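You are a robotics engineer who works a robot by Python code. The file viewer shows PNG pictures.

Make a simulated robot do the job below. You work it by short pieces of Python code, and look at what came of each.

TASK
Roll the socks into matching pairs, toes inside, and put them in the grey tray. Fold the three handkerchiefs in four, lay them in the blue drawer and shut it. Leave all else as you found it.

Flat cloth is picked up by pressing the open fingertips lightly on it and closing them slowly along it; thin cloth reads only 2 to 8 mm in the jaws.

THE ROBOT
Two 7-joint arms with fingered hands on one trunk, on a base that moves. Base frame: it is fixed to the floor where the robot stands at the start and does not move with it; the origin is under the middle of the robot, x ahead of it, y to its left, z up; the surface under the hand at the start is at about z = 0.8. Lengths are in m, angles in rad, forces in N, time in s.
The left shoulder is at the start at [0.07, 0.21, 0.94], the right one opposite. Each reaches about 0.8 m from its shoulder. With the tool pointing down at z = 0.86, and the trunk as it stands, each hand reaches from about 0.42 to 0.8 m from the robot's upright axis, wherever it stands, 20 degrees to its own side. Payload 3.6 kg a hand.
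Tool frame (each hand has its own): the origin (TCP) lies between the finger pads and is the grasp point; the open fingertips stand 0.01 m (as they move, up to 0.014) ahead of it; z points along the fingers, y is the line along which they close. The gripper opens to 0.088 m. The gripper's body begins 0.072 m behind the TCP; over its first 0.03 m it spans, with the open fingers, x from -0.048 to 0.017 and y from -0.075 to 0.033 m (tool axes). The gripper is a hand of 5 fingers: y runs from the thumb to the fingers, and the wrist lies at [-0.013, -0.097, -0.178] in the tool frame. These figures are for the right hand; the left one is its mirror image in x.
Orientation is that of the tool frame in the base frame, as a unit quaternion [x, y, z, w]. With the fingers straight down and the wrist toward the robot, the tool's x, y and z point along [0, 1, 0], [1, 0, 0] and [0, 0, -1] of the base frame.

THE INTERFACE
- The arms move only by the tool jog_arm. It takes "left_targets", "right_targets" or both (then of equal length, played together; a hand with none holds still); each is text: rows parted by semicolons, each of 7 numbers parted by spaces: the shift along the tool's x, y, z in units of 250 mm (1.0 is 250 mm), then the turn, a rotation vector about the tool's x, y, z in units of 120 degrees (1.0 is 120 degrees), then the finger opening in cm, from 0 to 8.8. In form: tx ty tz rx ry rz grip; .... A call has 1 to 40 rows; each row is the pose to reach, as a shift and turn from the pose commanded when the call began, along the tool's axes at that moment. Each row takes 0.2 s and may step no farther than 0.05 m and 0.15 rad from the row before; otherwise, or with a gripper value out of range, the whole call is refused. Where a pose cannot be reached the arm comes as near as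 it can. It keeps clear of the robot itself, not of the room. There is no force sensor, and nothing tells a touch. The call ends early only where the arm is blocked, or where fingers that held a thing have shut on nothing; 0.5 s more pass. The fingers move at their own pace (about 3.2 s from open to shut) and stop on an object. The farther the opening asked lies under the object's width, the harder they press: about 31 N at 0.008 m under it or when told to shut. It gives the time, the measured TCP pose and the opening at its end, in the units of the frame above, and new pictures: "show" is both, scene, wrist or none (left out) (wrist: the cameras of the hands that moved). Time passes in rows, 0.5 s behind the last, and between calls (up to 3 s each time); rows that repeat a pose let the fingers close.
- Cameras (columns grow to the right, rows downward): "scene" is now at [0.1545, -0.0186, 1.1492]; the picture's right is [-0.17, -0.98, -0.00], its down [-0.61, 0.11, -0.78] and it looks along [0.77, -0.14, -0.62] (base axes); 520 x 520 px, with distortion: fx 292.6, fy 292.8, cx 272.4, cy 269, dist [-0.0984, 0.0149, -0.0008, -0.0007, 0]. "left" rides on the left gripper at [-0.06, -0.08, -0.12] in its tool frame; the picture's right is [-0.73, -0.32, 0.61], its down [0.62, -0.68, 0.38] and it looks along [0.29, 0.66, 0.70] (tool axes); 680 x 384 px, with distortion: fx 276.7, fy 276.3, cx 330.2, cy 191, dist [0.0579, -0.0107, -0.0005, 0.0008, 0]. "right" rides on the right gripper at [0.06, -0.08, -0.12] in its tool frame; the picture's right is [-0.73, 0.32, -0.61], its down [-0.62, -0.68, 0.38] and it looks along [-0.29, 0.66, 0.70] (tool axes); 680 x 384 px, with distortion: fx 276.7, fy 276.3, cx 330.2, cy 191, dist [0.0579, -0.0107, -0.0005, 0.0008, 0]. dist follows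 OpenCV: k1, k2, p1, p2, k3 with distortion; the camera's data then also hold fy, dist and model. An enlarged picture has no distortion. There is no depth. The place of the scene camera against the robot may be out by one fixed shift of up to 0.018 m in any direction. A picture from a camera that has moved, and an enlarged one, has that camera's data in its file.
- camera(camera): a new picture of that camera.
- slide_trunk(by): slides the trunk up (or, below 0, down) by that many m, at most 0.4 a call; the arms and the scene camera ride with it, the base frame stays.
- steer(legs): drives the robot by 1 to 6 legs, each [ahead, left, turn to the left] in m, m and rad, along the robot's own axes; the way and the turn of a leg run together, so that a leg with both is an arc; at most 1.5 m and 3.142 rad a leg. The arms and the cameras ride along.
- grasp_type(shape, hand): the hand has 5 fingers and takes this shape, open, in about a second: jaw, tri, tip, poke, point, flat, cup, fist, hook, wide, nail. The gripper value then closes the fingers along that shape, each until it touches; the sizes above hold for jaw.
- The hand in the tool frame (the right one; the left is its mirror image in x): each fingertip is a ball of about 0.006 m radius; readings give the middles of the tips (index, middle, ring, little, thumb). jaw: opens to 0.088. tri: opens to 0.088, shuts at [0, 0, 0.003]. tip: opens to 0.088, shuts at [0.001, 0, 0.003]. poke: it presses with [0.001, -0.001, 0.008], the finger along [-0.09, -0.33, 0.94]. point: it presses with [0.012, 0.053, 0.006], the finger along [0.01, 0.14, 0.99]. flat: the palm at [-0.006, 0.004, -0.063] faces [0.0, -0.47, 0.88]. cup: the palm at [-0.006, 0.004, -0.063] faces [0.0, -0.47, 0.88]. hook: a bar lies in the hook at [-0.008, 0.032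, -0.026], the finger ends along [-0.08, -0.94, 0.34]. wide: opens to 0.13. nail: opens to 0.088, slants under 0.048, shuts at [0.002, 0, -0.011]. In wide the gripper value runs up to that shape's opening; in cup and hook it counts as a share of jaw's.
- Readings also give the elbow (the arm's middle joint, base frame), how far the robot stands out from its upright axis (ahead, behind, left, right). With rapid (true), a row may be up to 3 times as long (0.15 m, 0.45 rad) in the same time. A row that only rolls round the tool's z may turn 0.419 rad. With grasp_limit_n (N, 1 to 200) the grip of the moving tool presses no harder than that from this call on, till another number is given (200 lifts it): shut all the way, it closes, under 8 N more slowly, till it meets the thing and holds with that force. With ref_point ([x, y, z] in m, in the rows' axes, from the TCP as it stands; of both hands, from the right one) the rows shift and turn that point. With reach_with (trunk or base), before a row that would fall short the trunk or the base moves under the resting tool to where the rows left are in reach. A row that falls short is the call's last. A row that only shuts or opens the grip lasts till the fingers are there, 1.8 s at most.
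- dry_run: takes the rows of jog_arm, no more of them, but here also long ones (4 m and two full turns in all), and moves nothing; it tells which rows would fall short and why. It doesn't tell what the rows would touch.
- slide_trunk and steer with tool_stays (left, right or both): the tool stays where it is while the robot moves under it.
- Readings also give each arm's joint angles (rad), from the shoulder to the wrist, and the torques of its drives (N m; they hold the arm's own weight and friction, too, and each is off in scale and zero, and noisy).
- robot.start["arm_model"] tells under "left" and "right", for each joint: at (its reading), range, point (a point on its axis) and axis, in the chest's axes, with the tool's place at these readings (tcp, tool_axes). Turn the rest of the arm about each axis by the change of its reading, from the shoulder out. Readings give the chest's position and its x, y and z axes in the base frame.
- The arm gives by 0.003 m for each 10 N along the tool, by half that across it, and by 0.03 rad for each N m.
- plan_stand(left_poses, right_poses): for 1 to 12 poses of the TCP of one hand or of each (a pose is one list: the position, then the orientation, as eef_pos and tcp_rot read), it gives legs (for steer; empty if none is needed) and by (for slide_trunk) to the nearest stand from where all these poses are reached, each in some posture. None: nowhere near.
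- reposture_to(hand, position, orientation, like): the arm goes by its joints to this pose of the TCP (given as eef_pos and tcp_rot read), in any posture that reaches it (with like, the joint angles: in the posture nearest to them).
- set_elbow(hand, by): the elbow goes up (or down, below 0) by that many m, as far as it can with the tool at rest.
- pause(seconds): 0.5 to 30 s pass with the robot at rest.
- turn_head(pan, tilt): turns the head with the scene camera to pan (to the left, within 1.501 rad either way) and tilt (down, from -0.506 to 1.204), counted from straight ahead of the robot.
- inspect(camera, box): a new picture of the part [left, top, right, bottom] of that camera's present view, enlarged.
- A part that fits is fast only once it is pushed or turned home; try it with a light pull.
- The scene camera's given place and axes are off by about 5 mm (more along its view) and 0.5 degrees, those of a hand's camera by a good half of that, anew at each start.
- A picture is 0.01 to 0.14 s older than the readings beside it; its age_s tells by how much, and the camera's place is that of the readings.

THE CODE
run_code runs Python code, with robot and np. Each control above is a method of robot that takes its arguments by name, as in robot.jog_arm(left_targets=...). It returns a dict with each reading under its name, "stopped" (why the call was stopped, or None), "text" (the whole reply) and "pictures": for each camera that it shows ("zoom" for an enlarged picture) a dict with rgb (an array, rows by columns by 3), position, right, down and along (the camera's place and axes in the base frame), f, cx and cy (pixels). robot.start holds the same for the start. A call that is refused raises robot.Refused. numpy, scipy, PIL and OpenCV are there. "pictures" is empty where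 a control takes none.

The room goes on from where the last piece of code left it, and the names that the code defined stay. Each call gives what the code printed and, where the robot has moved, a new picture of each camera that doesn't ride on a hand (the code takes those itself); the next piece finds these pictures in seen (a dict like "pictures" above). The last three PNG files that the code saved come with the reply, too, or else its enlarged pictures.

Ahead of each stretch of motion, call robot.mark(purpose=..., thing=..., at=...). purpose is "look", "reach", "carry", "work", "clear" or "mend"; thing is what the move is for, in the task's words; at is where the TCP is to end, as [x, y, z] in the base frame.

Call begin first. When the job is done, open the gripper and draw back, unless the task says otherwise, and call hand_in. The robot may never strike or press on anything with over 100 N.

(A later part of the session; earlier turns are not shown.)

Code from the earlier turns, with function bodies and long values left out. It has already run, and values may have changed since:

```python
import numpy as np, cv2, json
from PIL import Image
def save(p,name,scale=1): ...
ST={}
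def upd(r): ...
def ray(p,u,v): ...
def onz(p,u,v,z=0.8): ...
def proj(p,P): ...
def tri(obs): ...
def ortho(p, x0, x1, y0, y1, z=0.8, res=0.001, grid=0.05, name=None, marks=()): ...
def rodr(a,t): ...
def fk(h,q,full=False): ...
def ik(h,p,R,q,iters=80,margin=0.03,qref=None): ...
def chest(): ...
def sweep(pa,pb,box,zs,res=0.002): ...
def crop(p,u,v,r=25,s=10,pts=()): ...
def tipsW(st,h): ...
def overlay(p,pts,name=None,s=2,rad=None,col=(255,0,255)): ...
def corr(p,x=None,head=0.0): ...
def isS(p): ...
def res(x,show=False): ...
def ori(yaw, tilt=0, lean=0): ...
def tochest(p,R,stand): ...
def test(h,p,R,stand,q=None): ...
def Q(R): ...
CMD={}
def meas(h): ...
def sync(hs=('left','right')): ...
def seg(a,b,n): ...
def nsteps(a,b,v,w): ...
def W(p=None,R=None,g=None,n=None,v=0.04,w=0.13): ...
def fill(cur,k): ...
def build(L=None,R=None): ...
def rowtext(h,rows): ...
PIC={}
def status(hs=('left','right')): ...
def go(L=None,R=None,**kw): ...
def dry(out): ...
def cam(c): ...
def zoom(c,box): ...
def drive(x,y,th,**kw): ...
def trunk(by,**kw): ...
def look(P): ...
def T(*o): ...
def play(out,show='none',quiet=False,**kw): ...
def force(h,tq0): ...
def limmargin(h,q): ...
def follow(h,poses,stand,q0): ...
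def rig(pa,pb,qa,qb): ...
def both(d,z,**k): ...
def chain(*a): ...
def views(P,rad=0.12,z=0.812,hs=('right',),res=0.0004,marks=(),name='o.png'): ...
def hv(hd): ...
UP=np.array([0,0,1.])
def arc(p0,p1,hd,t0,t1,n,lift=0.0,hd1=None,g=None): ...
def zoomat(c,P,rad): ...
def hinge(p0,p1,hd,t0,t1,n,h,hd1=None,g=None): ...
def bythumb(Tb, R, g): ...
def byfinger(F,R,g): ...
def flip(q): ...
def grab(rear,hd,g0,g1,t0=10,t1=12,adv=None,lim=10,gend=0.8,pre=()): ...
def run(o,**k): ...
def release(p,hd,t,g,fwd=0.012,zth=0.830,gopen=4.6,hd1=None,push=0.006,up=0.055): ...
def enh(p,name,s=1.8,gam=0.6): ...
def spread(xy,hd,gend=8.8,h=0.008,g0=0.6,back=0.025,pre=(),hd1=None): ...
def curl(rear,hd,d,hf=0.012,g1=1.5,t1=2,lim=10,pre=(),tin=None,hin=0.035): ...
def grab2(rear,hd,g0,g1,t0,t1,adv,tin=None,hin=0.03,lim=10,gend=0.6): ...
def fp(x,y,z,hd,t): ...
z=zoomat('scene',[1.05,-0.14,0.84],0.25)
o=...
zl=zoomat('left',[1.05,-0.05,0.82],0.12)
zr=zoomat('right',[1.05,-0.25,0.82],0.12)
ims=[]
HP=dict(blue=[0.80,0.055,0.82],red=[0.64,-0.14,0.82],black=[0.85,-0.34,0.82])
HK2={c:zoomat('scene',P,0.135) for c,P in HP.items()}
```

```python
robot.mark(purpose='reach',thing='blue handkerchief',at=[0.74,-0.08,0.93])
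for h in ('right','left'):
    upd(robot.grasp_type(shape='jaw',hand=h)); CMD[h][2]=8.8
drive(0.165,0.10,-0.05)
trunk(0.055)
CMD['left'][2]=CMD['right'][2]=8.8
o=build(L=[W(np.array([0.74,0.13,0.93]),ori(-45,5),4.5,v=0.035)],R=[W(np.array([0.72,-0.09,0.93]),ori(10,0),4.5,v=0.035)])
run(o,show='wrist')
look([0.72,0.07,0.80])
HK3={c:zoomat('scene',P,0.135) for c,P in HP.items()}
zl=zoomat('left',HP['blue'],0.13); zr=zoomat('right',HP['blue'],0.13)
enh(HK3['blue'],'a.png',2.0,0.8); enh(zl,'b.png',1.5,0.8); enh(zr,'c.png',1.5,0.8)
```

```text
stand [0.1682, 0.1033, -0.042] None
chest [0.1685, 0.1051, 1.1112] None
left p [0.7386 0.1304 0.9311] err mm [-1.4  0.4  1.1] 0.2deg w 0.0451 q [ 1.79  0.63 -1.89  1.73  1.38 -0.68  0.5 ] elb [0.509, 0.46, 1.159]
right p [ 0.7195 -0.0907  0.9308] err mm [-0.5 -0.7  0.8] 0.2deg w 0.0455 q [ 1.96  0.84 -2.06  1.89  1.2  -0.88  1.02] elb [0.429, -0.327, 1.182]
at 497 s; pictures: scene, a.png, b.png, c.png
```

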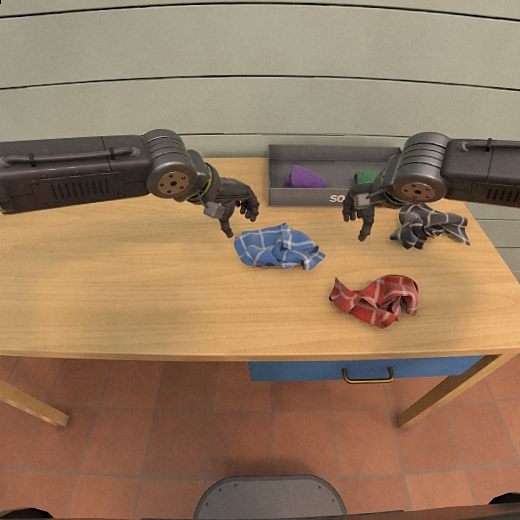

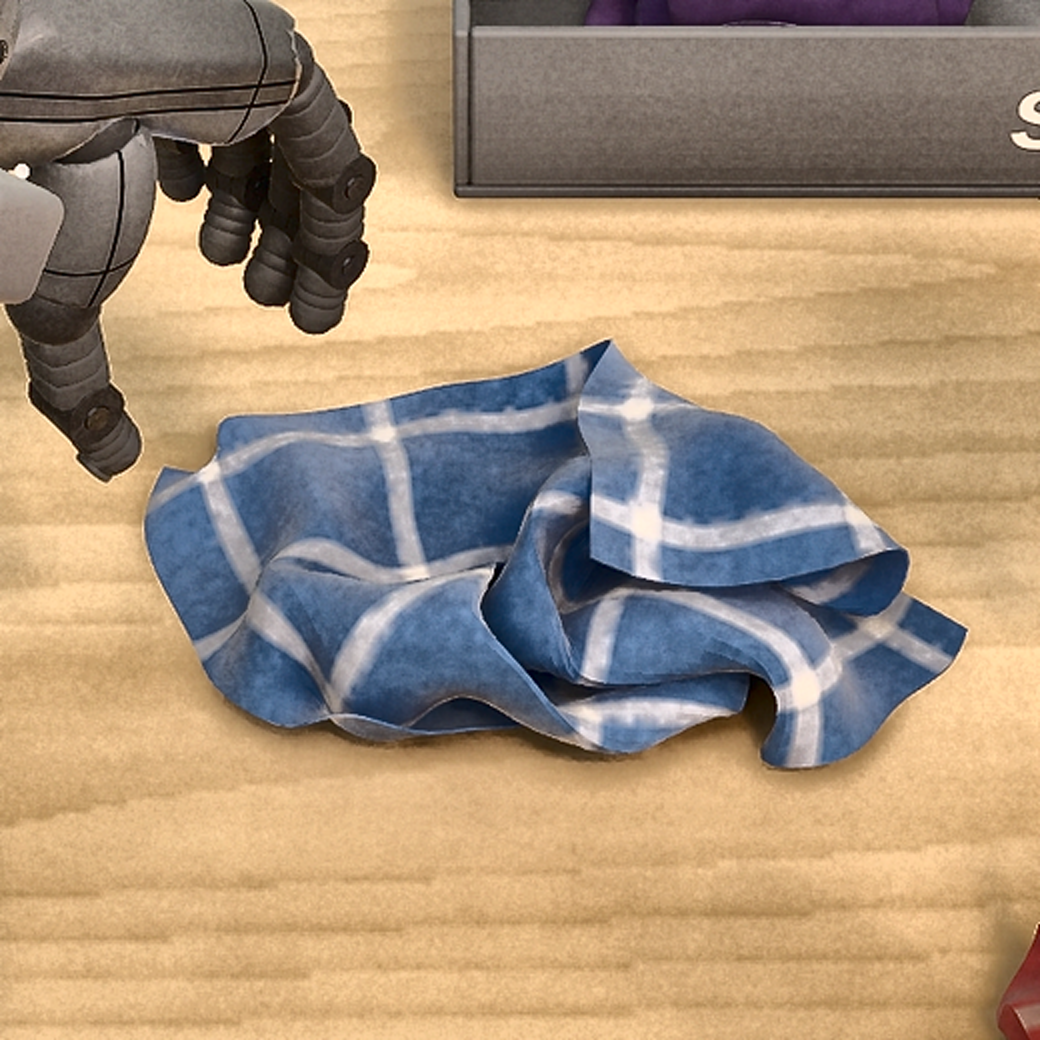

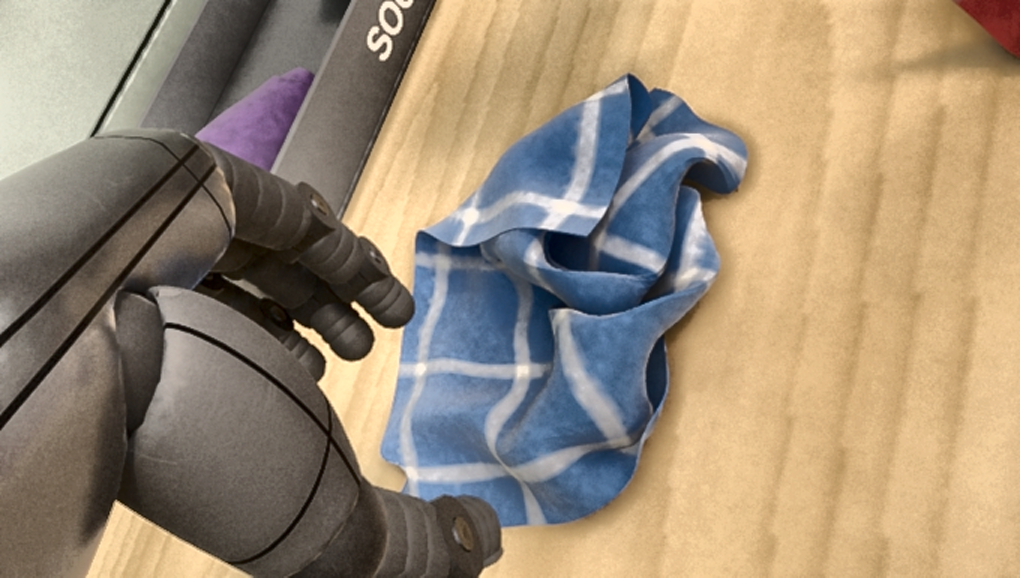

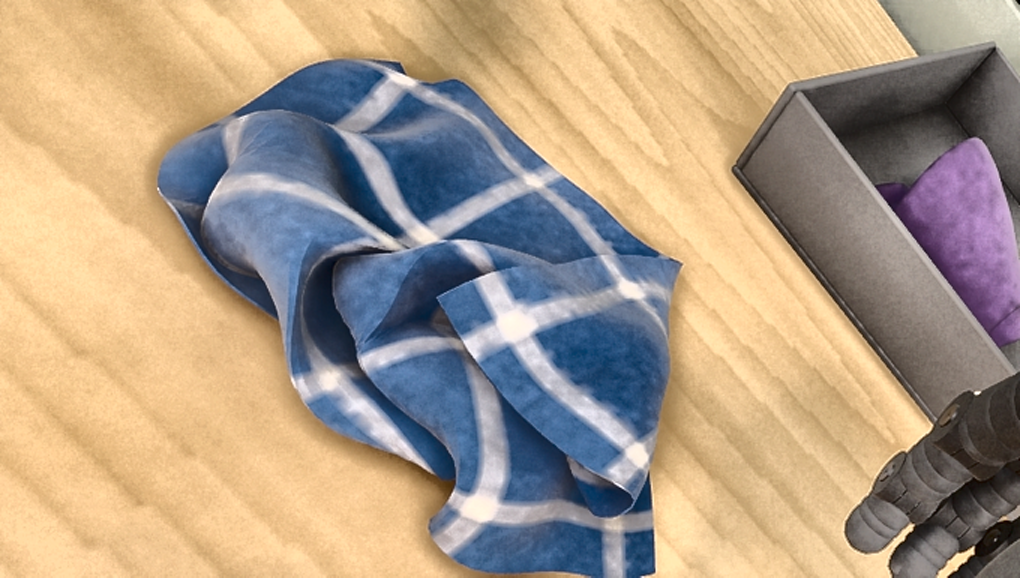

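```python
s3=HK3['blue']; s2=HK2['blue']
print('B2'); B2=T((s3,590,557,2),(s2,552,560,2),(zl,586,237,1.5),(zr,437,298,1.5))
print('B2 cross'); B2c=T((s3,646,524,2),(s2,628,511,2),(zl,577,207,1.5),(zr,516,325,1.5))
print('cross 2 along E21'); T((s3,858,514,2),(s2,857,488,2),(zr,634,458,1.5))
print('cross 2 along E24'); T((s3,636,408,2),(s2,677,365,2),(zl,467,217,1.5),(zr,630,291,1.5))
print('B1'); B1=T((s3,967,630,2),(s2,1007,588,2),(zr,655,574,1.5))
print('B1 cross'); T((s3,881,627,2),(s2,915,590,2),(zr,615,524,1.5))
print('cross 2 along E13'); T((s3,804,692,2),(s2,779,693,2),(zr,479,508,1.5))
print('under: stripe end near B2'); T((s3,592,680,2),(s2,556,692,2),(zr,360,360,1.5),(zl,660,262,1.5))
print('under: ridge'); T((s3,552,503,2),(zr,470,250,1.5),(zl,527,245,1.5))
print('E12 at B1'); print(onz(s3,905/2,597/2,0.806))
ps=views(np.array([0.79,0.04,0.82]),0.125,0.83,hs=('right','left'))
```

```text
B2
[0.7572 0.0429 0.848 ] [1.4 2.4 2.  1.9]
B2 cross
[0.7699 0.0272 0.8454] [1.8 3.2 5.  0.4]
cross 2 along E21
[ 0.7686 -0.0266  0.8483] [1.5 2.5 3.1]
cross 2 along E24
[0.8287 0.0236 0.8328] [1.4 1.3 0.7 2.5]
B1
[ 0.7665 -0.0594  0.8077] [1.3 2.  2.2]
B1 cross
[ 0.7686 -0.0368  0.8082] [1.  1.7 1.9]
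cross 2 along E13
[ 0.7294 -0.0085  0.8284] [0.9 2.  1.7]
under: stripe end near B2
[0.7364 0.0435 0.8279] [0.3 2.6 1.8 1.2]
under: ridge
[0.7741 0.0505 0.8525] [0.1 1.9 1.8]
E12 at B1
[ 0.7812 -0.0447  0.806 ]
at 497 s; pictures: o.png
```

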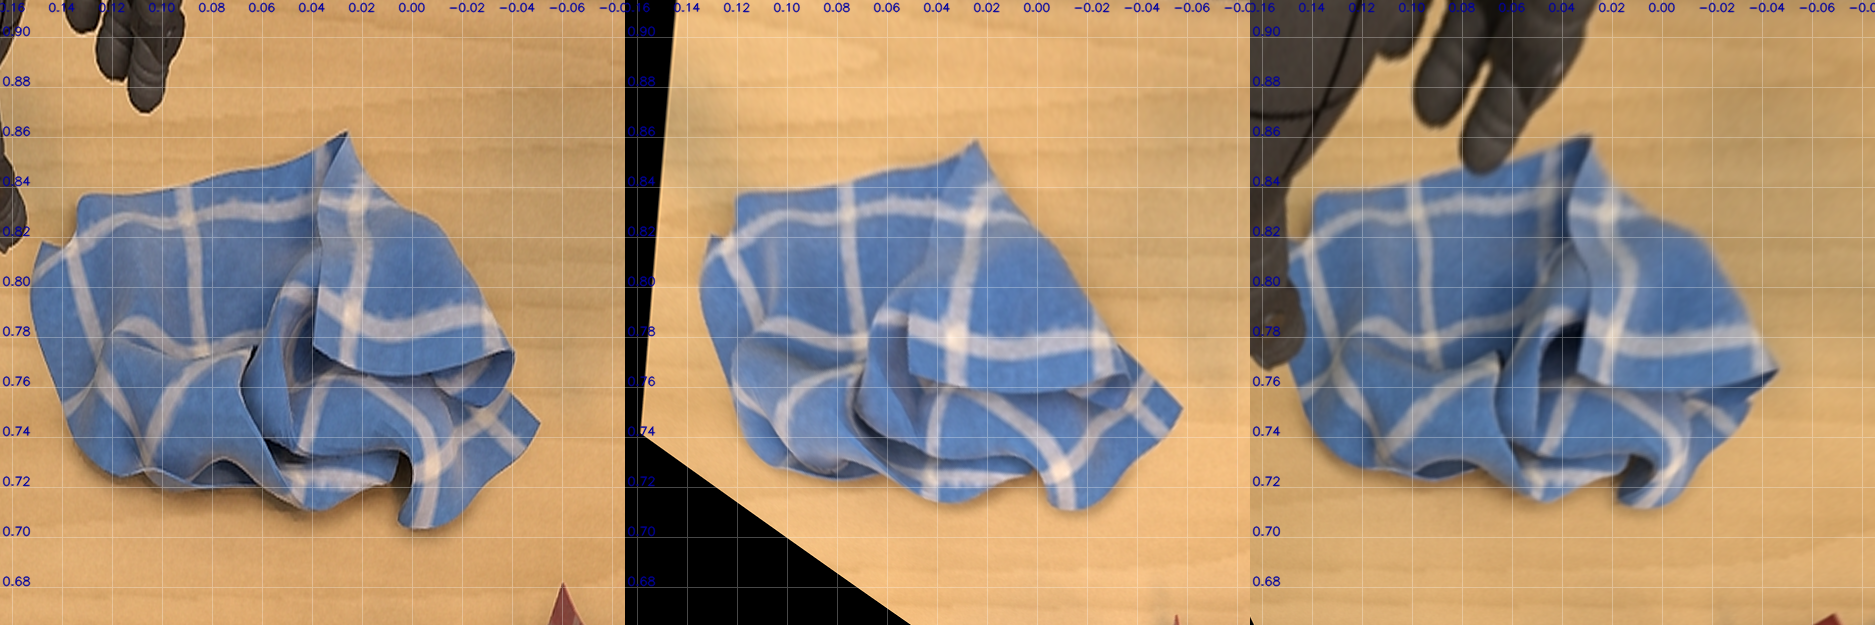

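```python
robot.mark(purpose='reach',thing='blue handkerchief, top corner',at=[0.775,0.03,0.845])
RL=ori(-18,28); g=3.0
Ta=np.array([0.739,0.040,0.839]); Tb_=np.array([0.766,0.031,0.839])
o=build(L=[W(bythumb(Ta+[-0.008,0.003,0.04],RL,g),RL,g,v=0.03),W(bythumb(Ta,RL,g),v=0.014),W(bythumb(Tb_,RL,g),v=0.009)])
run(o,show='wrist')
print(tipsW(ST,'left').round(3))
z=zoomat('scene',[0.77,0.03,0.84],0.09); zr=zoomat('right',[0.77,0.03,0.84],0.07); zl=cam('left')
enh(z,'a.png',1.5,0.8); enh(zl,'b.png',1.5,0.8); enh(zr,'c.png',1.5,0.8)
```

```text
left p [0.7821 0.0255 0.8517] err mm [-1.1  0.1  0.8] 0.2deg w 0.0307 q [ 1.38  0.29 -1.79  1.58  0.15 -1.01  1.62] elb [0.541, 0.359, 1.047]
[[0.8   0.015 0.859]
 [0.804 0.028 0.859]
 [0.807 0.042 0.862]
 [0.809 0.055 0.872]
 [0.765 0.031 0.839]]
at 500 s; pictures: scene, a.png, b.png, c.png
```

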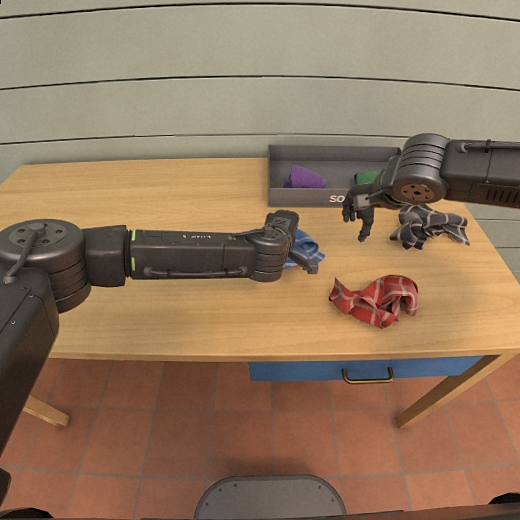

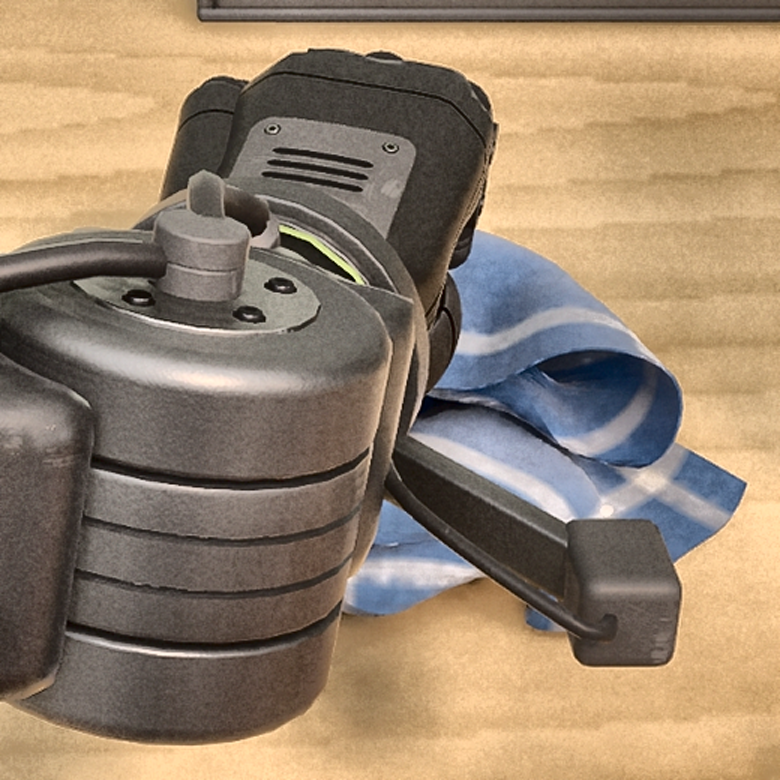

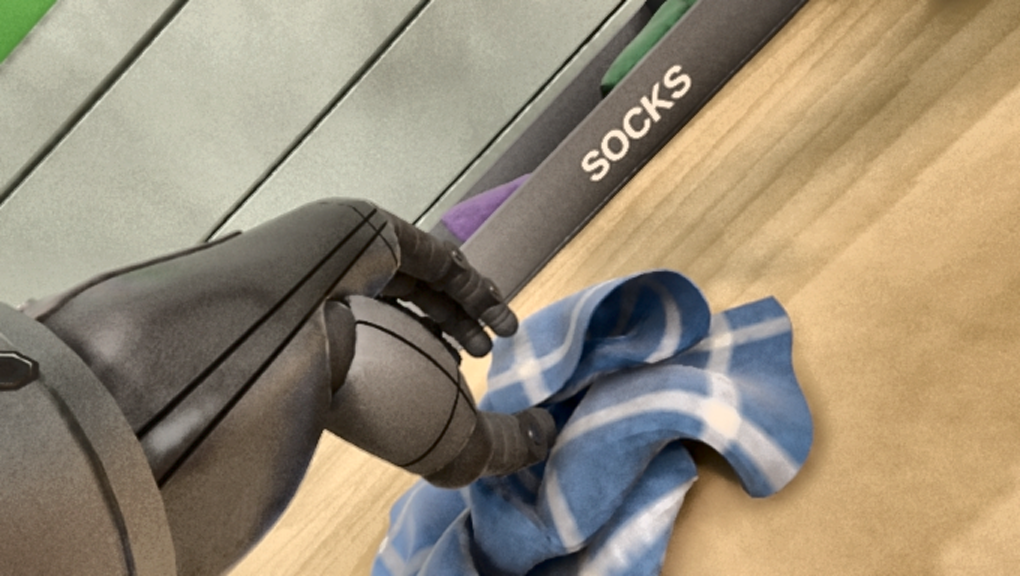

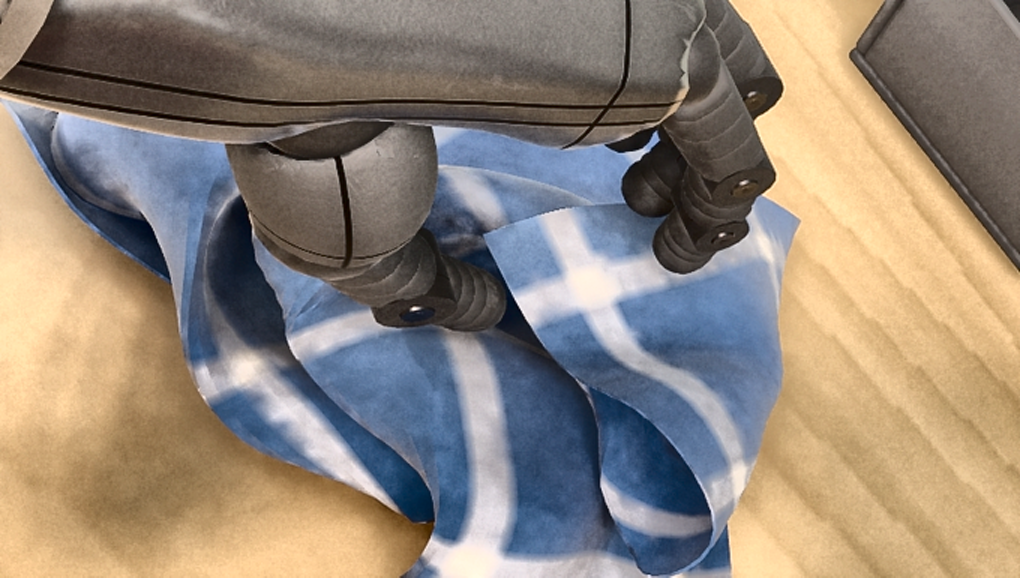

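```python
print('cross'); Xc=T((zl,530,372,1.5),(zr,598,289,1.5))
print('thumb tip (check)'); T((zl,545,428,1.5),(zr,482,303,1.5))
print('edge at stripe'); T((zl,541,397,1.5),(zr,532,325,1.5))
print('corner on z',onz(zr,484/1.5,234/1.5,Xc[2]),onz(zr,484/1.5,234/1.5,Xc[2]+0.004))
zl2=zoomat('left',[0.775,0.03,0.84],0.04); enh(zl2,'a.png',1.5,0.7)
```

```text
cross
[0.7871 0.0217 0.8402] [0.4 0.4]
thumb tip (check)
[0.7681 0.032  0.8321] [0.8 0.8]
edge at stripe
[0.7688 0.0228 0.8402] [1.5 1.5]
corner on z [0.7754 0.0423 0.8402] [0.7726 0.0405 0.8442]
at 501 s; pictures: a.png
```

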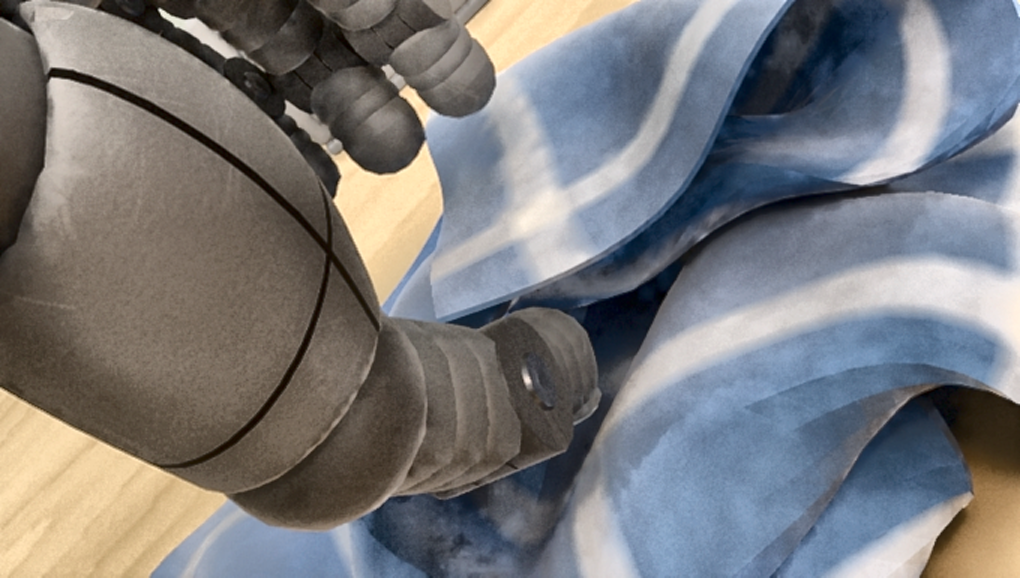

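```python
R1=ori(-18,7); R2=ori(-18,12)
T1=np.array([0.766,0.031,0.8365]); T2=np.array([0.776,0.028,0.836])
pc=bythumb(T2,R2,0.2)
o=build(L=[W(bythumb(T1,R1,2.6),R1,2.6,n=4),W(pc,R2,0.0,n=7),W(n=2)])
run(o,grasp_limit_n=12)
robot.mark(purpose='work',thing='blue handkerchief',at=[0.80,0.10,0.92])
o=build(L=[W(pc+[0.003,0.005,0.03],ori(-25,8),v=0.012),W(np.array([0.80,0.085,0.915]),ori(-45,5),v=0.02)])
run(o,show='wrist')
z=zoomat('scene',[0.78,0.04,0.85],0.14); zr=zoomat('right',[0.78,0.03,0.85],0.12); zl=cam('left')
enh(z,'a.png',1.8,0.8); enh(zl,'b.png',1.5,0.8); enh(zr,'c.png',1.5,0.8)
```

```text
left p [0.7815 0.0252 0.8404] err mm [-1.1 -0.7  0.9] 0.2deg w 0.0107 q [ 1.46  0.22 -1.78  1.43  0.63 -0.95  1.35] elb [0.547, 0.34, 1.071]
left p [0.7992 0.0851 0.9165] err mm [-0.8  0.1  1.5] 0.2deg w 0.0107 q [ 1.62  0.42 -1.72  1.36  1.45 -0.73  0.28] elb [0.539, 0.398, 1.119]
at 506 s; pictures: scene, a.png, b.png, c.png
```

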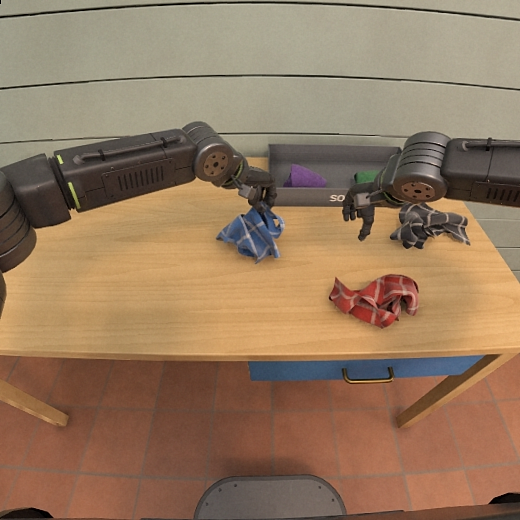

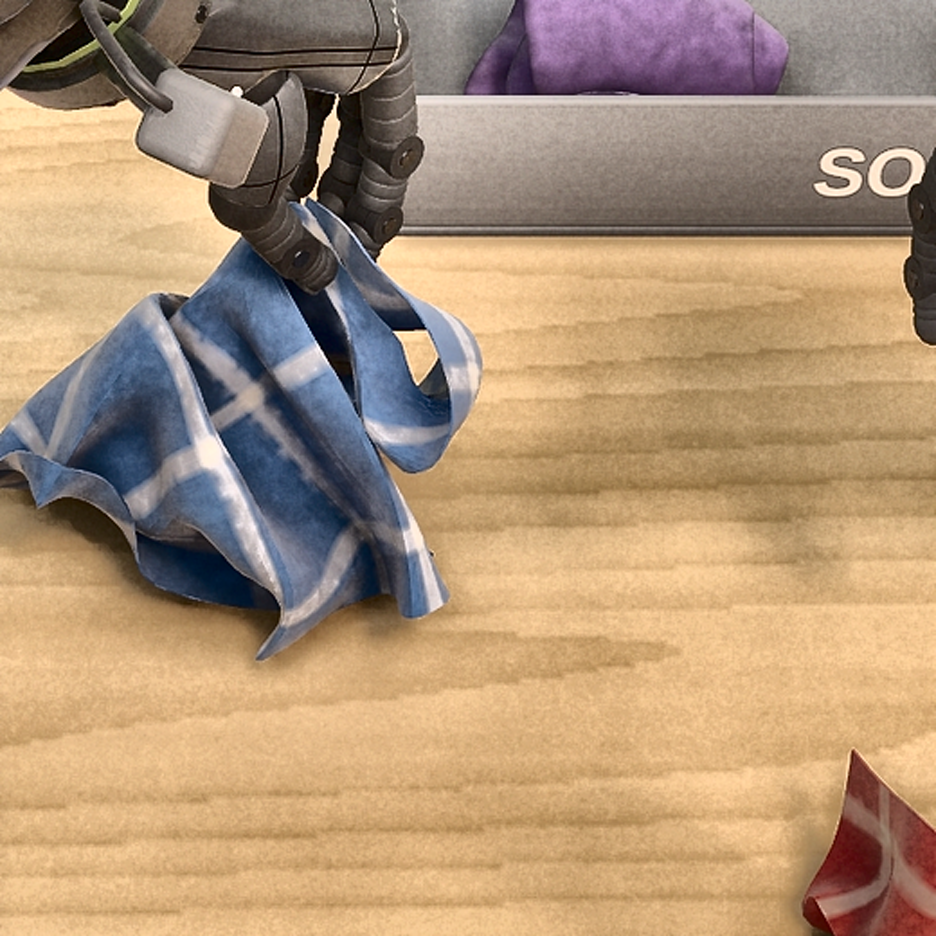

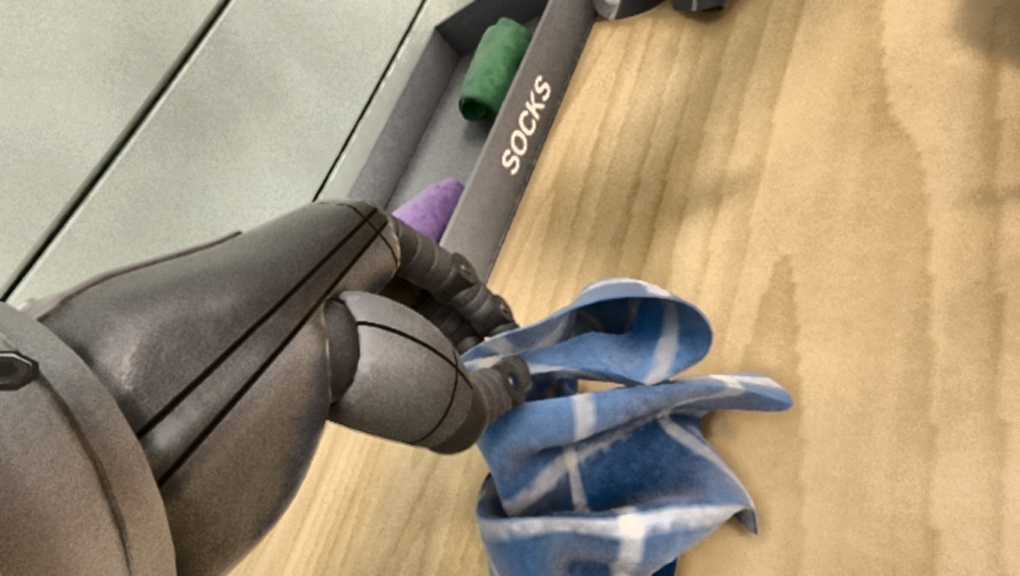

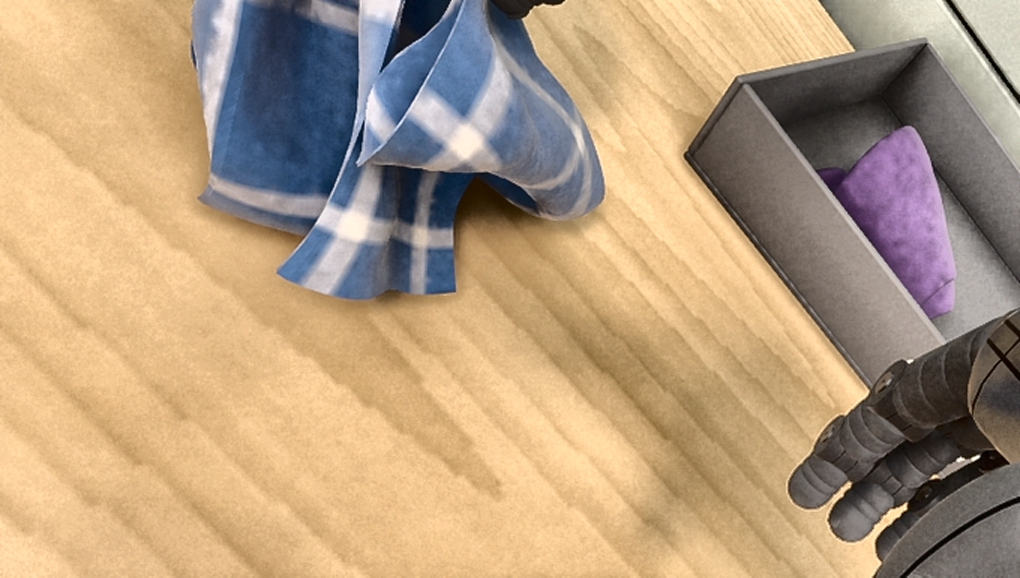

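```python
zr2=zoomat('right',[0.77,0.07,0.85],0.10); z2=zoomat('scene',[0.77,0.07,0.85],0.09)
enh(zr2,'a.png',1.5,0.8); enh(z2,'b.png',1.8,0.8)
print('near bottom'); T((z,415,618,1.8),(zr,279,273,1.5))
print('cross'); T((z,418,540,1.8),(zr,356,224,1.5))
print('B1'); T((z,434,554,1.8),(zr,455,292,1.5))
```

```text
near bottom
[0.7277 0.0605 0.8436] [0.8 0.8]
cross
[0.7481 0.0587 0.8562] [0.2 0.2]
B1
[0.7891 0.0487 0.8073] [1.2 1.2]
at 506 s; pictures: a.png, b.png
```

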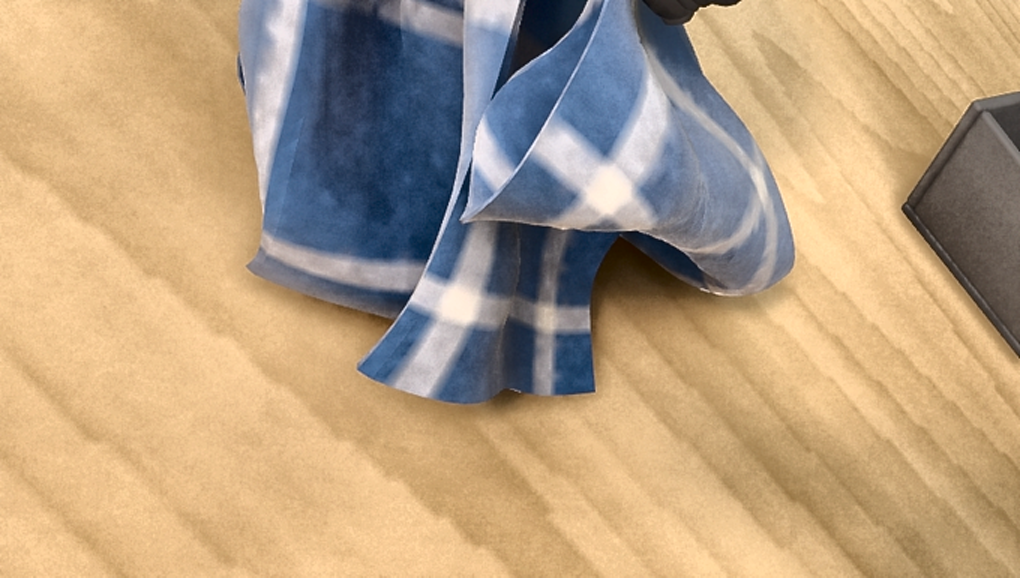

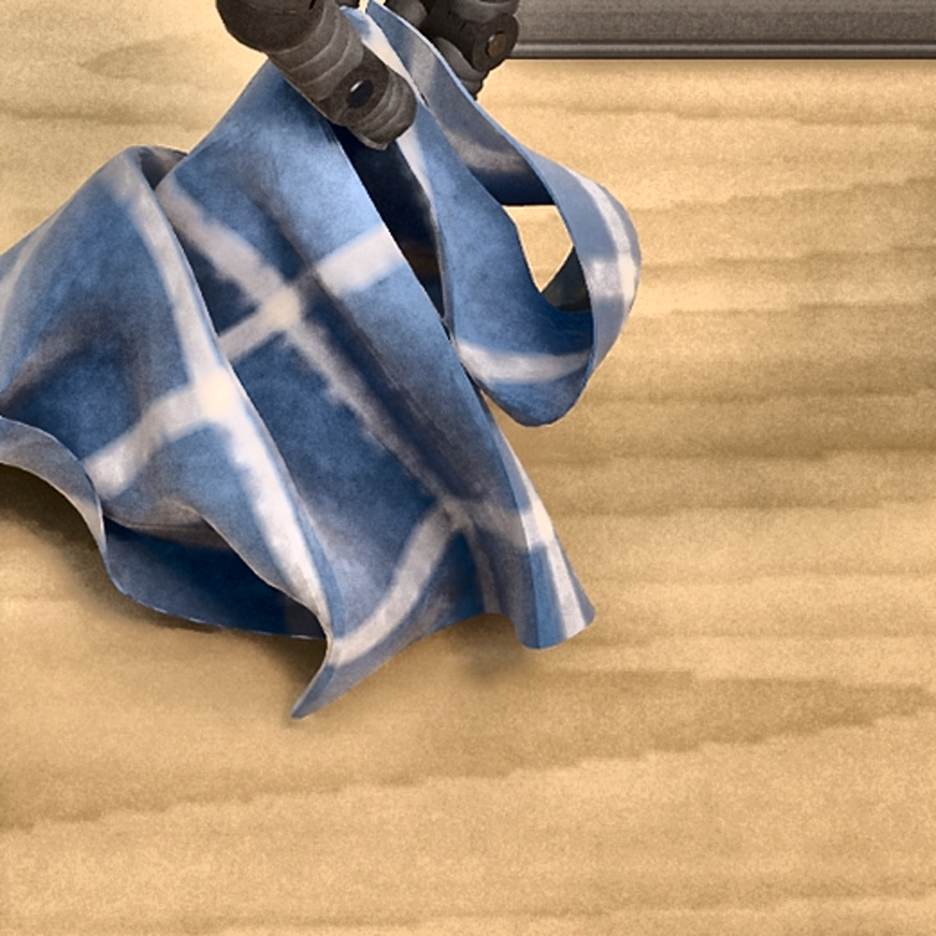

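```python
robot.mark(purpose='work',thing='blue handkerchief',at=[0.80,0.185,0.85])
o=build(L=[W(np.array([0.80,0.125,0.885]),ori(-55,5),v=0.015),W(np.array([0.80,0.185,0.85]),ori(-65,5),v=0.015)],
        R=[W(np.array([0.74,-0.03,0.93]),ori(30,3),4.0),W(np.array([0.77,0.02,0.90]),ori(55,5),4.0)])
run(o,show='wrist')
z=zoomat('scene',[0.78,0.14,0.83],0.14); zr=zoomat('right',[0.78,0.12,0.83],0.12); zl=cam('left')
enh(z,'a.png',1.8,0.8); enh(zl,'b.png',1.5,0.8); enh(zr,'c.png',1.5,0.8)
```

```text
left p [0.7991 0.1852 0.8507] err mm [-0.9  0.2  0.7] 0.3deg w 0.0107 q [ 1.37  0.59 -1.52  1.21  1.87 -0.82 -0.66] elb [0.515, 0.448, 1.059]
right p [0.7702 0.02   0.9002] err mm [ 0.2 -0.   0.2] 0.1deg w 0.0403 q [ 1.65  0.57 -1.82  1.43  1.85 -0.66 -0.28] elb [0.491, -0.262, 1.124]
at 509 s; pictures: scene, a.png, b.png, c.png
```

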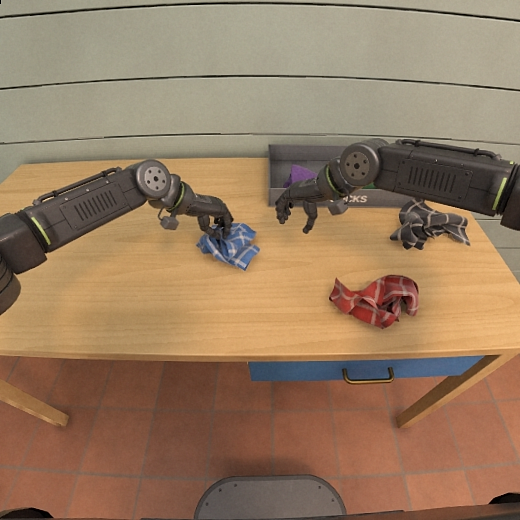

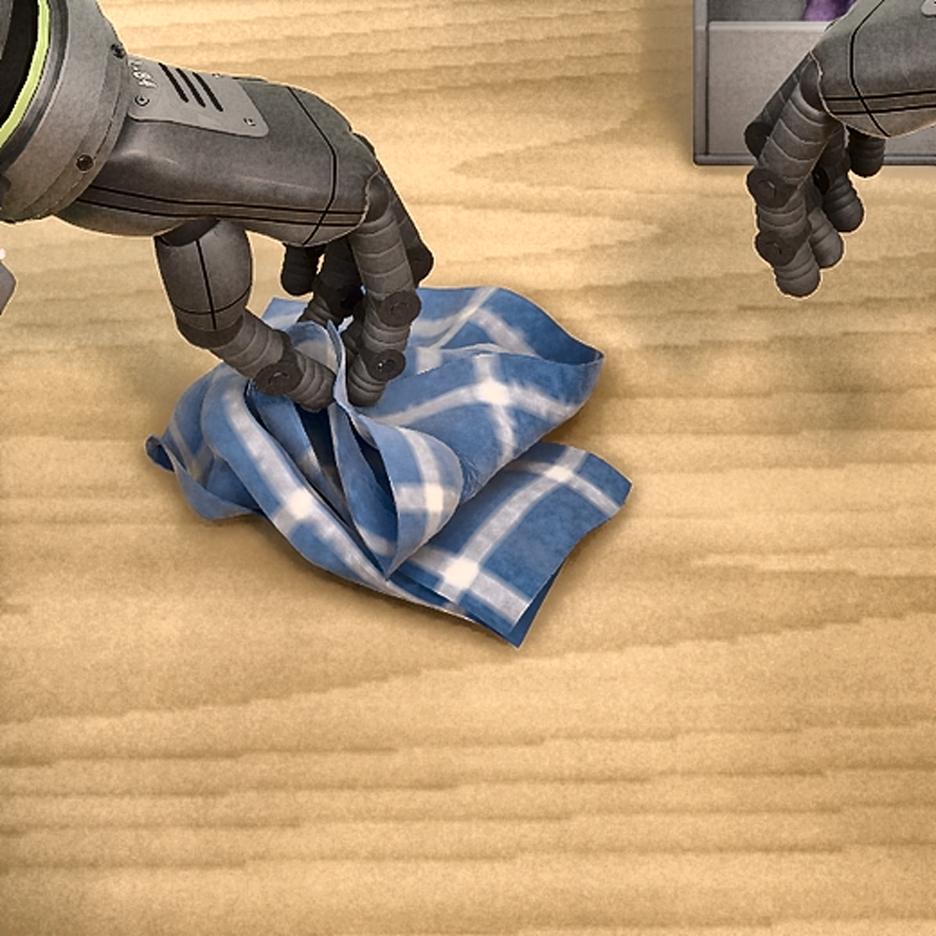

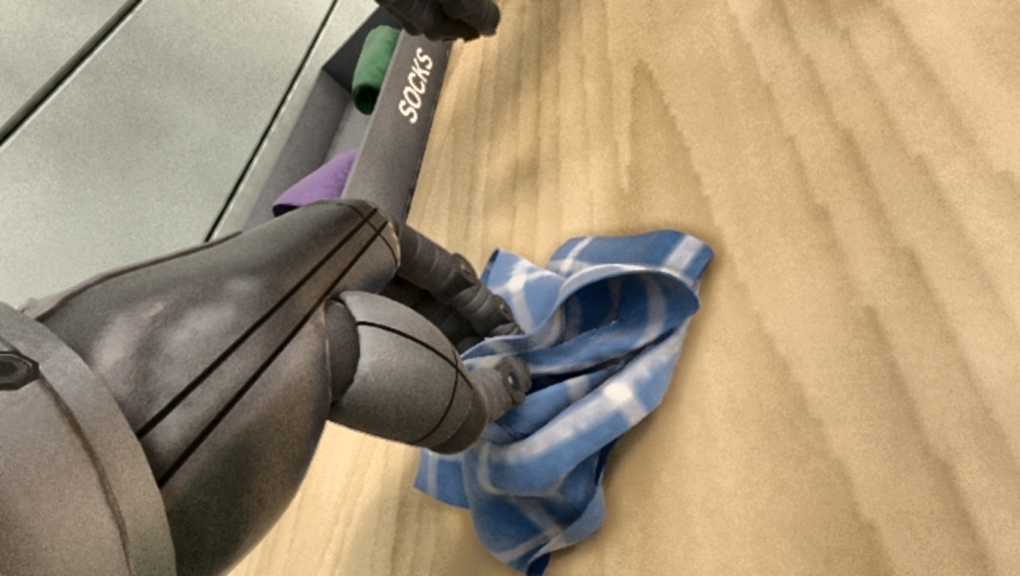

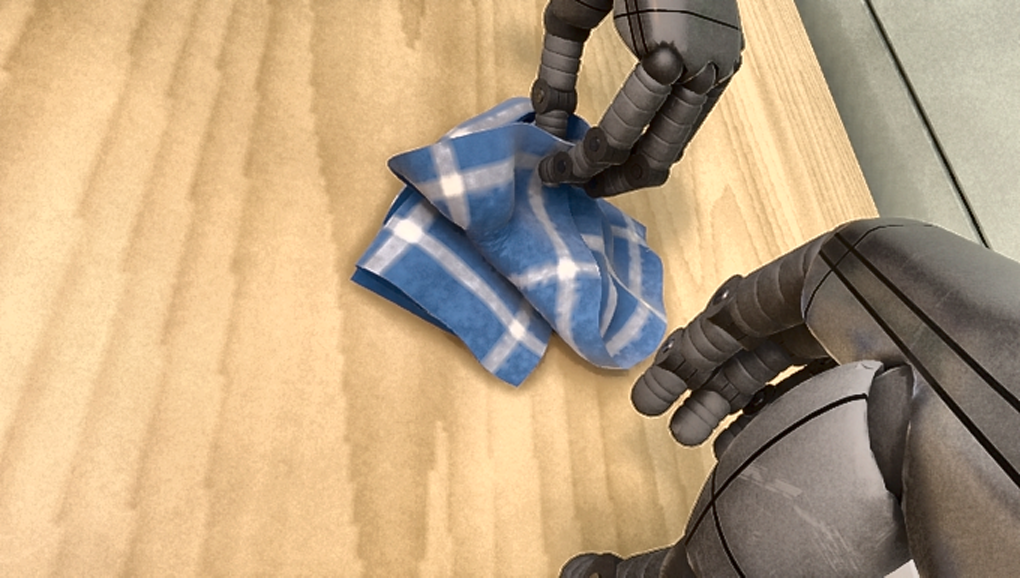

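```python
print('B1'); B1=T((z,630,487,1.8),(zr,516,387,1.5))
print('cross'); T((z,562,472,1.8),(zr,518,329,1.5))
print('cross2'); T((z,460,573,1.8),(zr,408,230,1.5))
print('under corner'); T((z,519,646,1.8),(zr,351,281,1.5))
print('under edge vanishes'); T((z,560,560,1.8),(zr,450,332,1.5))
print('far loop'); T((z,603,357,1.8),(zr,615,368,1.5))
zr2=zoomat('right',[0.77,0.11,0.81],0.05); z2=zoomat('scene',[0.77,0.11,0.81],0.06)
enh(zr2,'a.png',1.5,0.7); enh(z2,'b.png',1.6,0.7)
```

```text
B1
[0.7979 0.0927 0.8021] [2.1 2.1]
cross
[0.7949 0.1141 0.8133] [1.8 1.8]
cross2
[0.747  0.1447 0.8207] [1.9 1.9]
under corner
[0.7319 0.1282 0.8036] [2.3 2.3]
under edge vanishes
[0.7714 0.1159 0.7987] [1.6 1.6]
far loop
[0.8398 0.0995 0.8193] [2.5 2.5]
at 509 s; pictures: a.png, b.png
```

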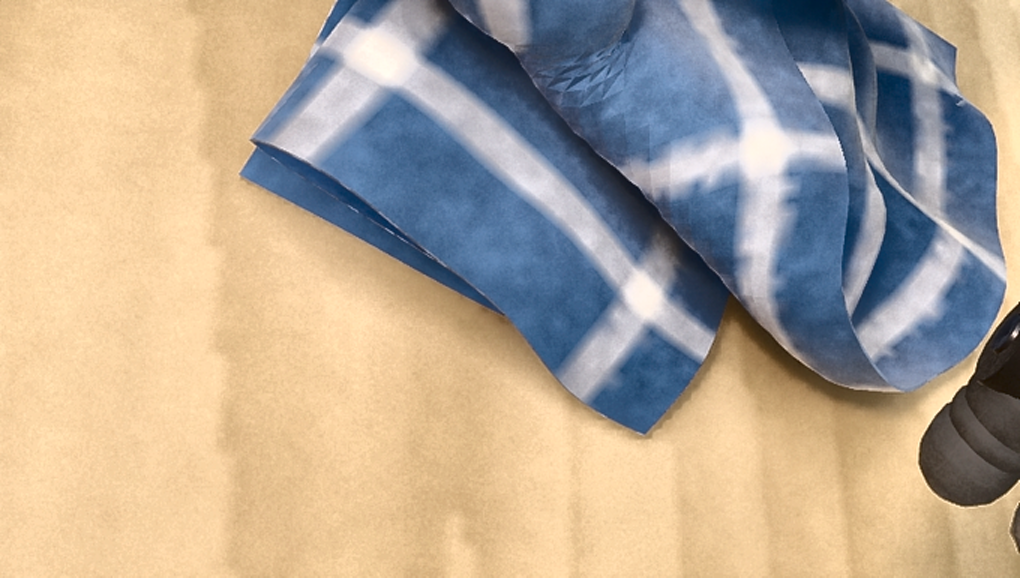

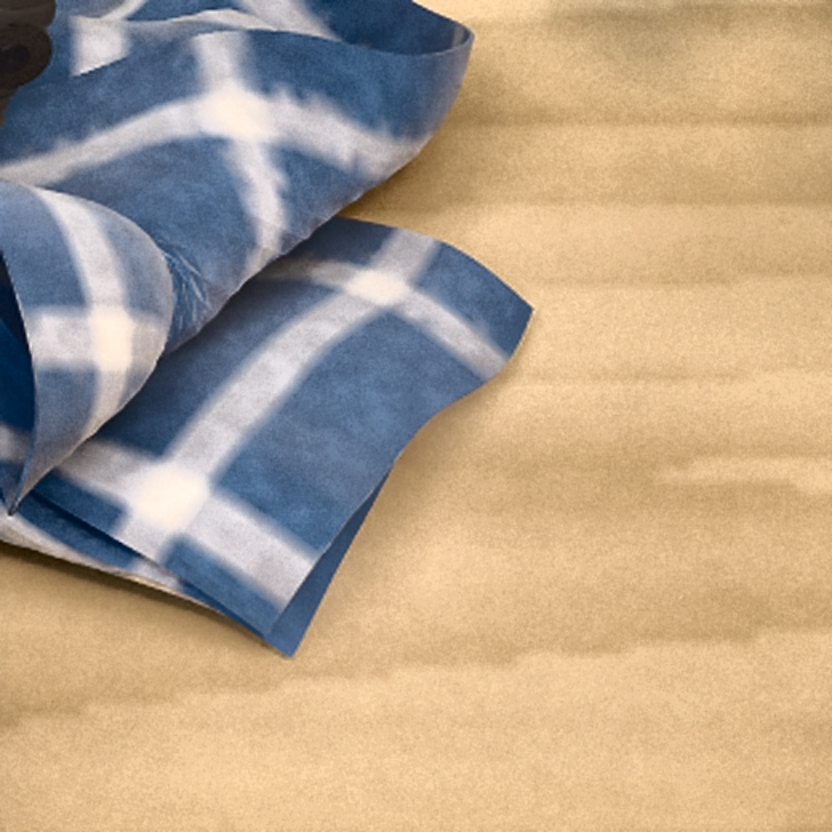

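```python
robot.mark(purpose='reach',thing='blue handkerchief, second corner',at=[0.788,0.102,0.81])
R1=ori(70,2); u=hv(70)
Fp=np.array([0.795,0.120,0.8075]); g=2.8
p0=byfinger(Fp,R1,g); p0[2]=0.8098
pc=p0+0.001*u
o=build(L=[W(np.array([0.80,0.188,0.85]),ori(-65,25),n=3)],R=[W(p0+0.035*UP-0.008*u,R1,g),W(p0,v=0.012)])
run(o,show='wrist')
z=zoomat('scene',[0.78,0.12,0.83],0.09); zr=cam('right')
enh(z,'a.png',1.6,0.8); enh(zr,'c.png',1.5,0.8)
print(tipsW(ST,'right').round(3))
```

```text
left p [0.7997 0.1889 0.8514] err mm [-0.3  0.9  1.4] 0.2deg w 0.0107 q [ 1.13  0.7  -1.28  1.27  2.13 -0.65 -1.04] elb [0.483, 0.478, 1.011]
right p [0.7881 0.1016 0.8107] err mm [-0.   0.5  0.9] 0.3deg w 0.0281 q [ 1.4   0.21 -1.7   0.93  2.   -0.78 -0.78] elb [0.523, -0.157, 1.054]
[[0.79  0.122 0.808]
 [0.804 0.118 0.809]
 [0.816 0.112 0.811]
 [0.83  0.109 0.822]
 [0.781 0.083 0.808]]
at 511 s; pictures: scene, a.png, c.png
```

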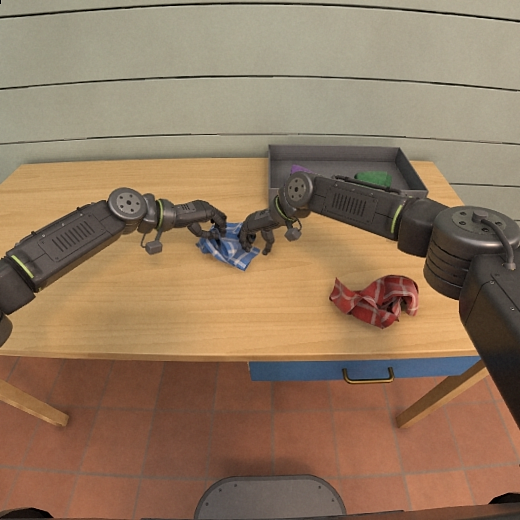

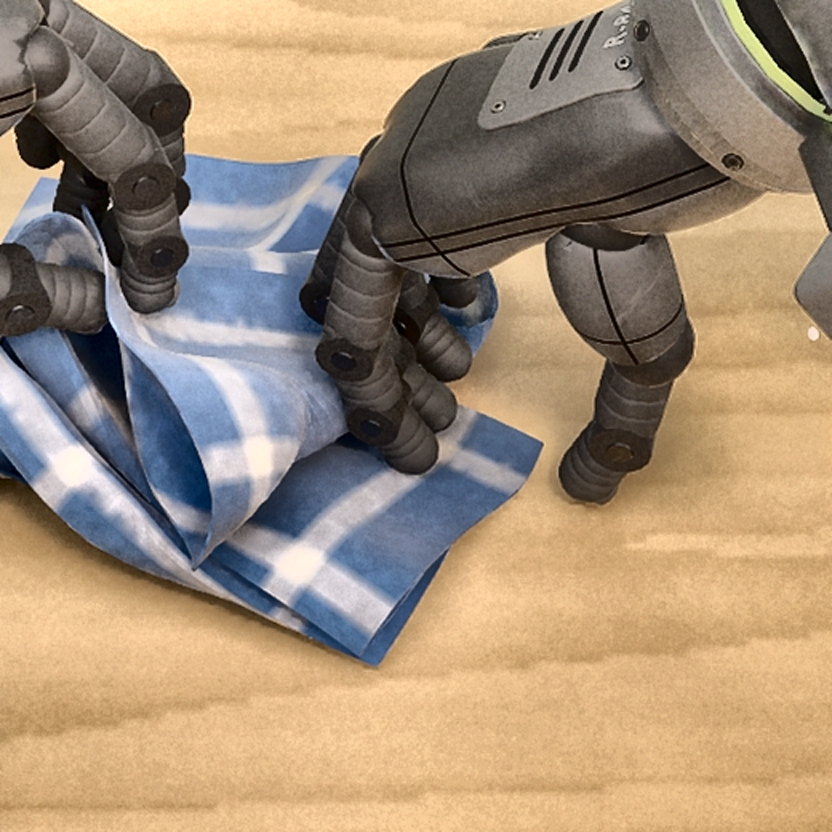

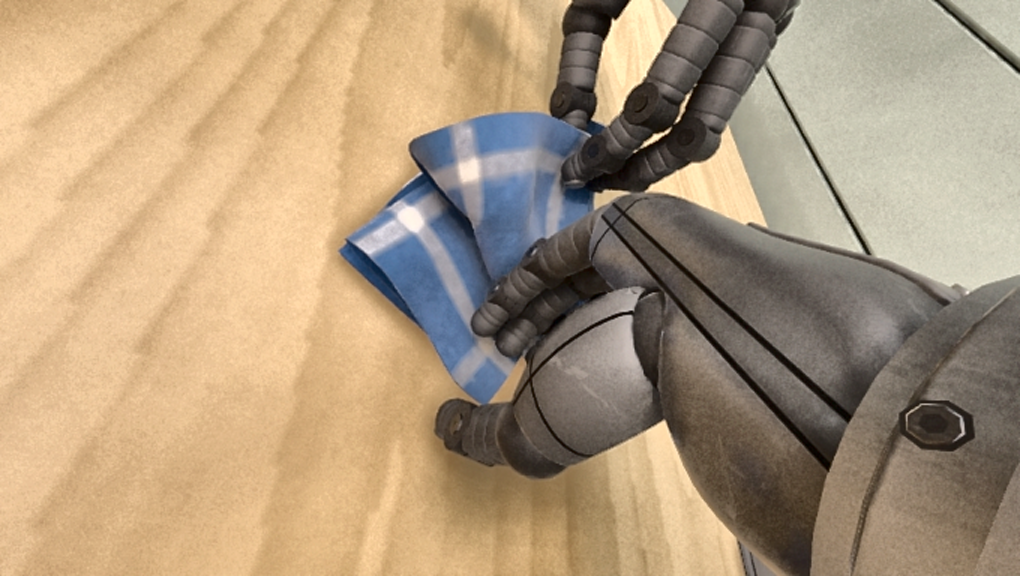

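```python
o=build(R=[W(p0+0.003*u+[0.003,0,0],R1,0.0,n=8),W(n=2)])
run(o,show='wrist',grasp_limit_n=12)
z=zoomat('scene',[0.78,0.11,0.82],0.06); zr=zoomat('right',[0.79,0.105,0.815],0.05)
enh(z,'a.png',1.6,0.8); enh(zr,'c.png',1.5,0.8)
print(tipsW(ST,'right').round(3))
```

```text
right p [0.7928 0.1041 0.8116] err mm [0.6 0.2 1.8] 0.3deg w 0.0 q [ 1.39  0.19 -1.68  0.88  2.01 -0.8  -0.8 ] elb [0.524, -0.15, 1.0529]
[[0.79  0.11  0.808]
 [0.801 0.101 0.807]
 [0.814 0.095 0.811]
 [0.826 0.092 0.821]
 [0.793 0.104 0.808]]
at 515 s; pictures: scene, a.png, c.png
```

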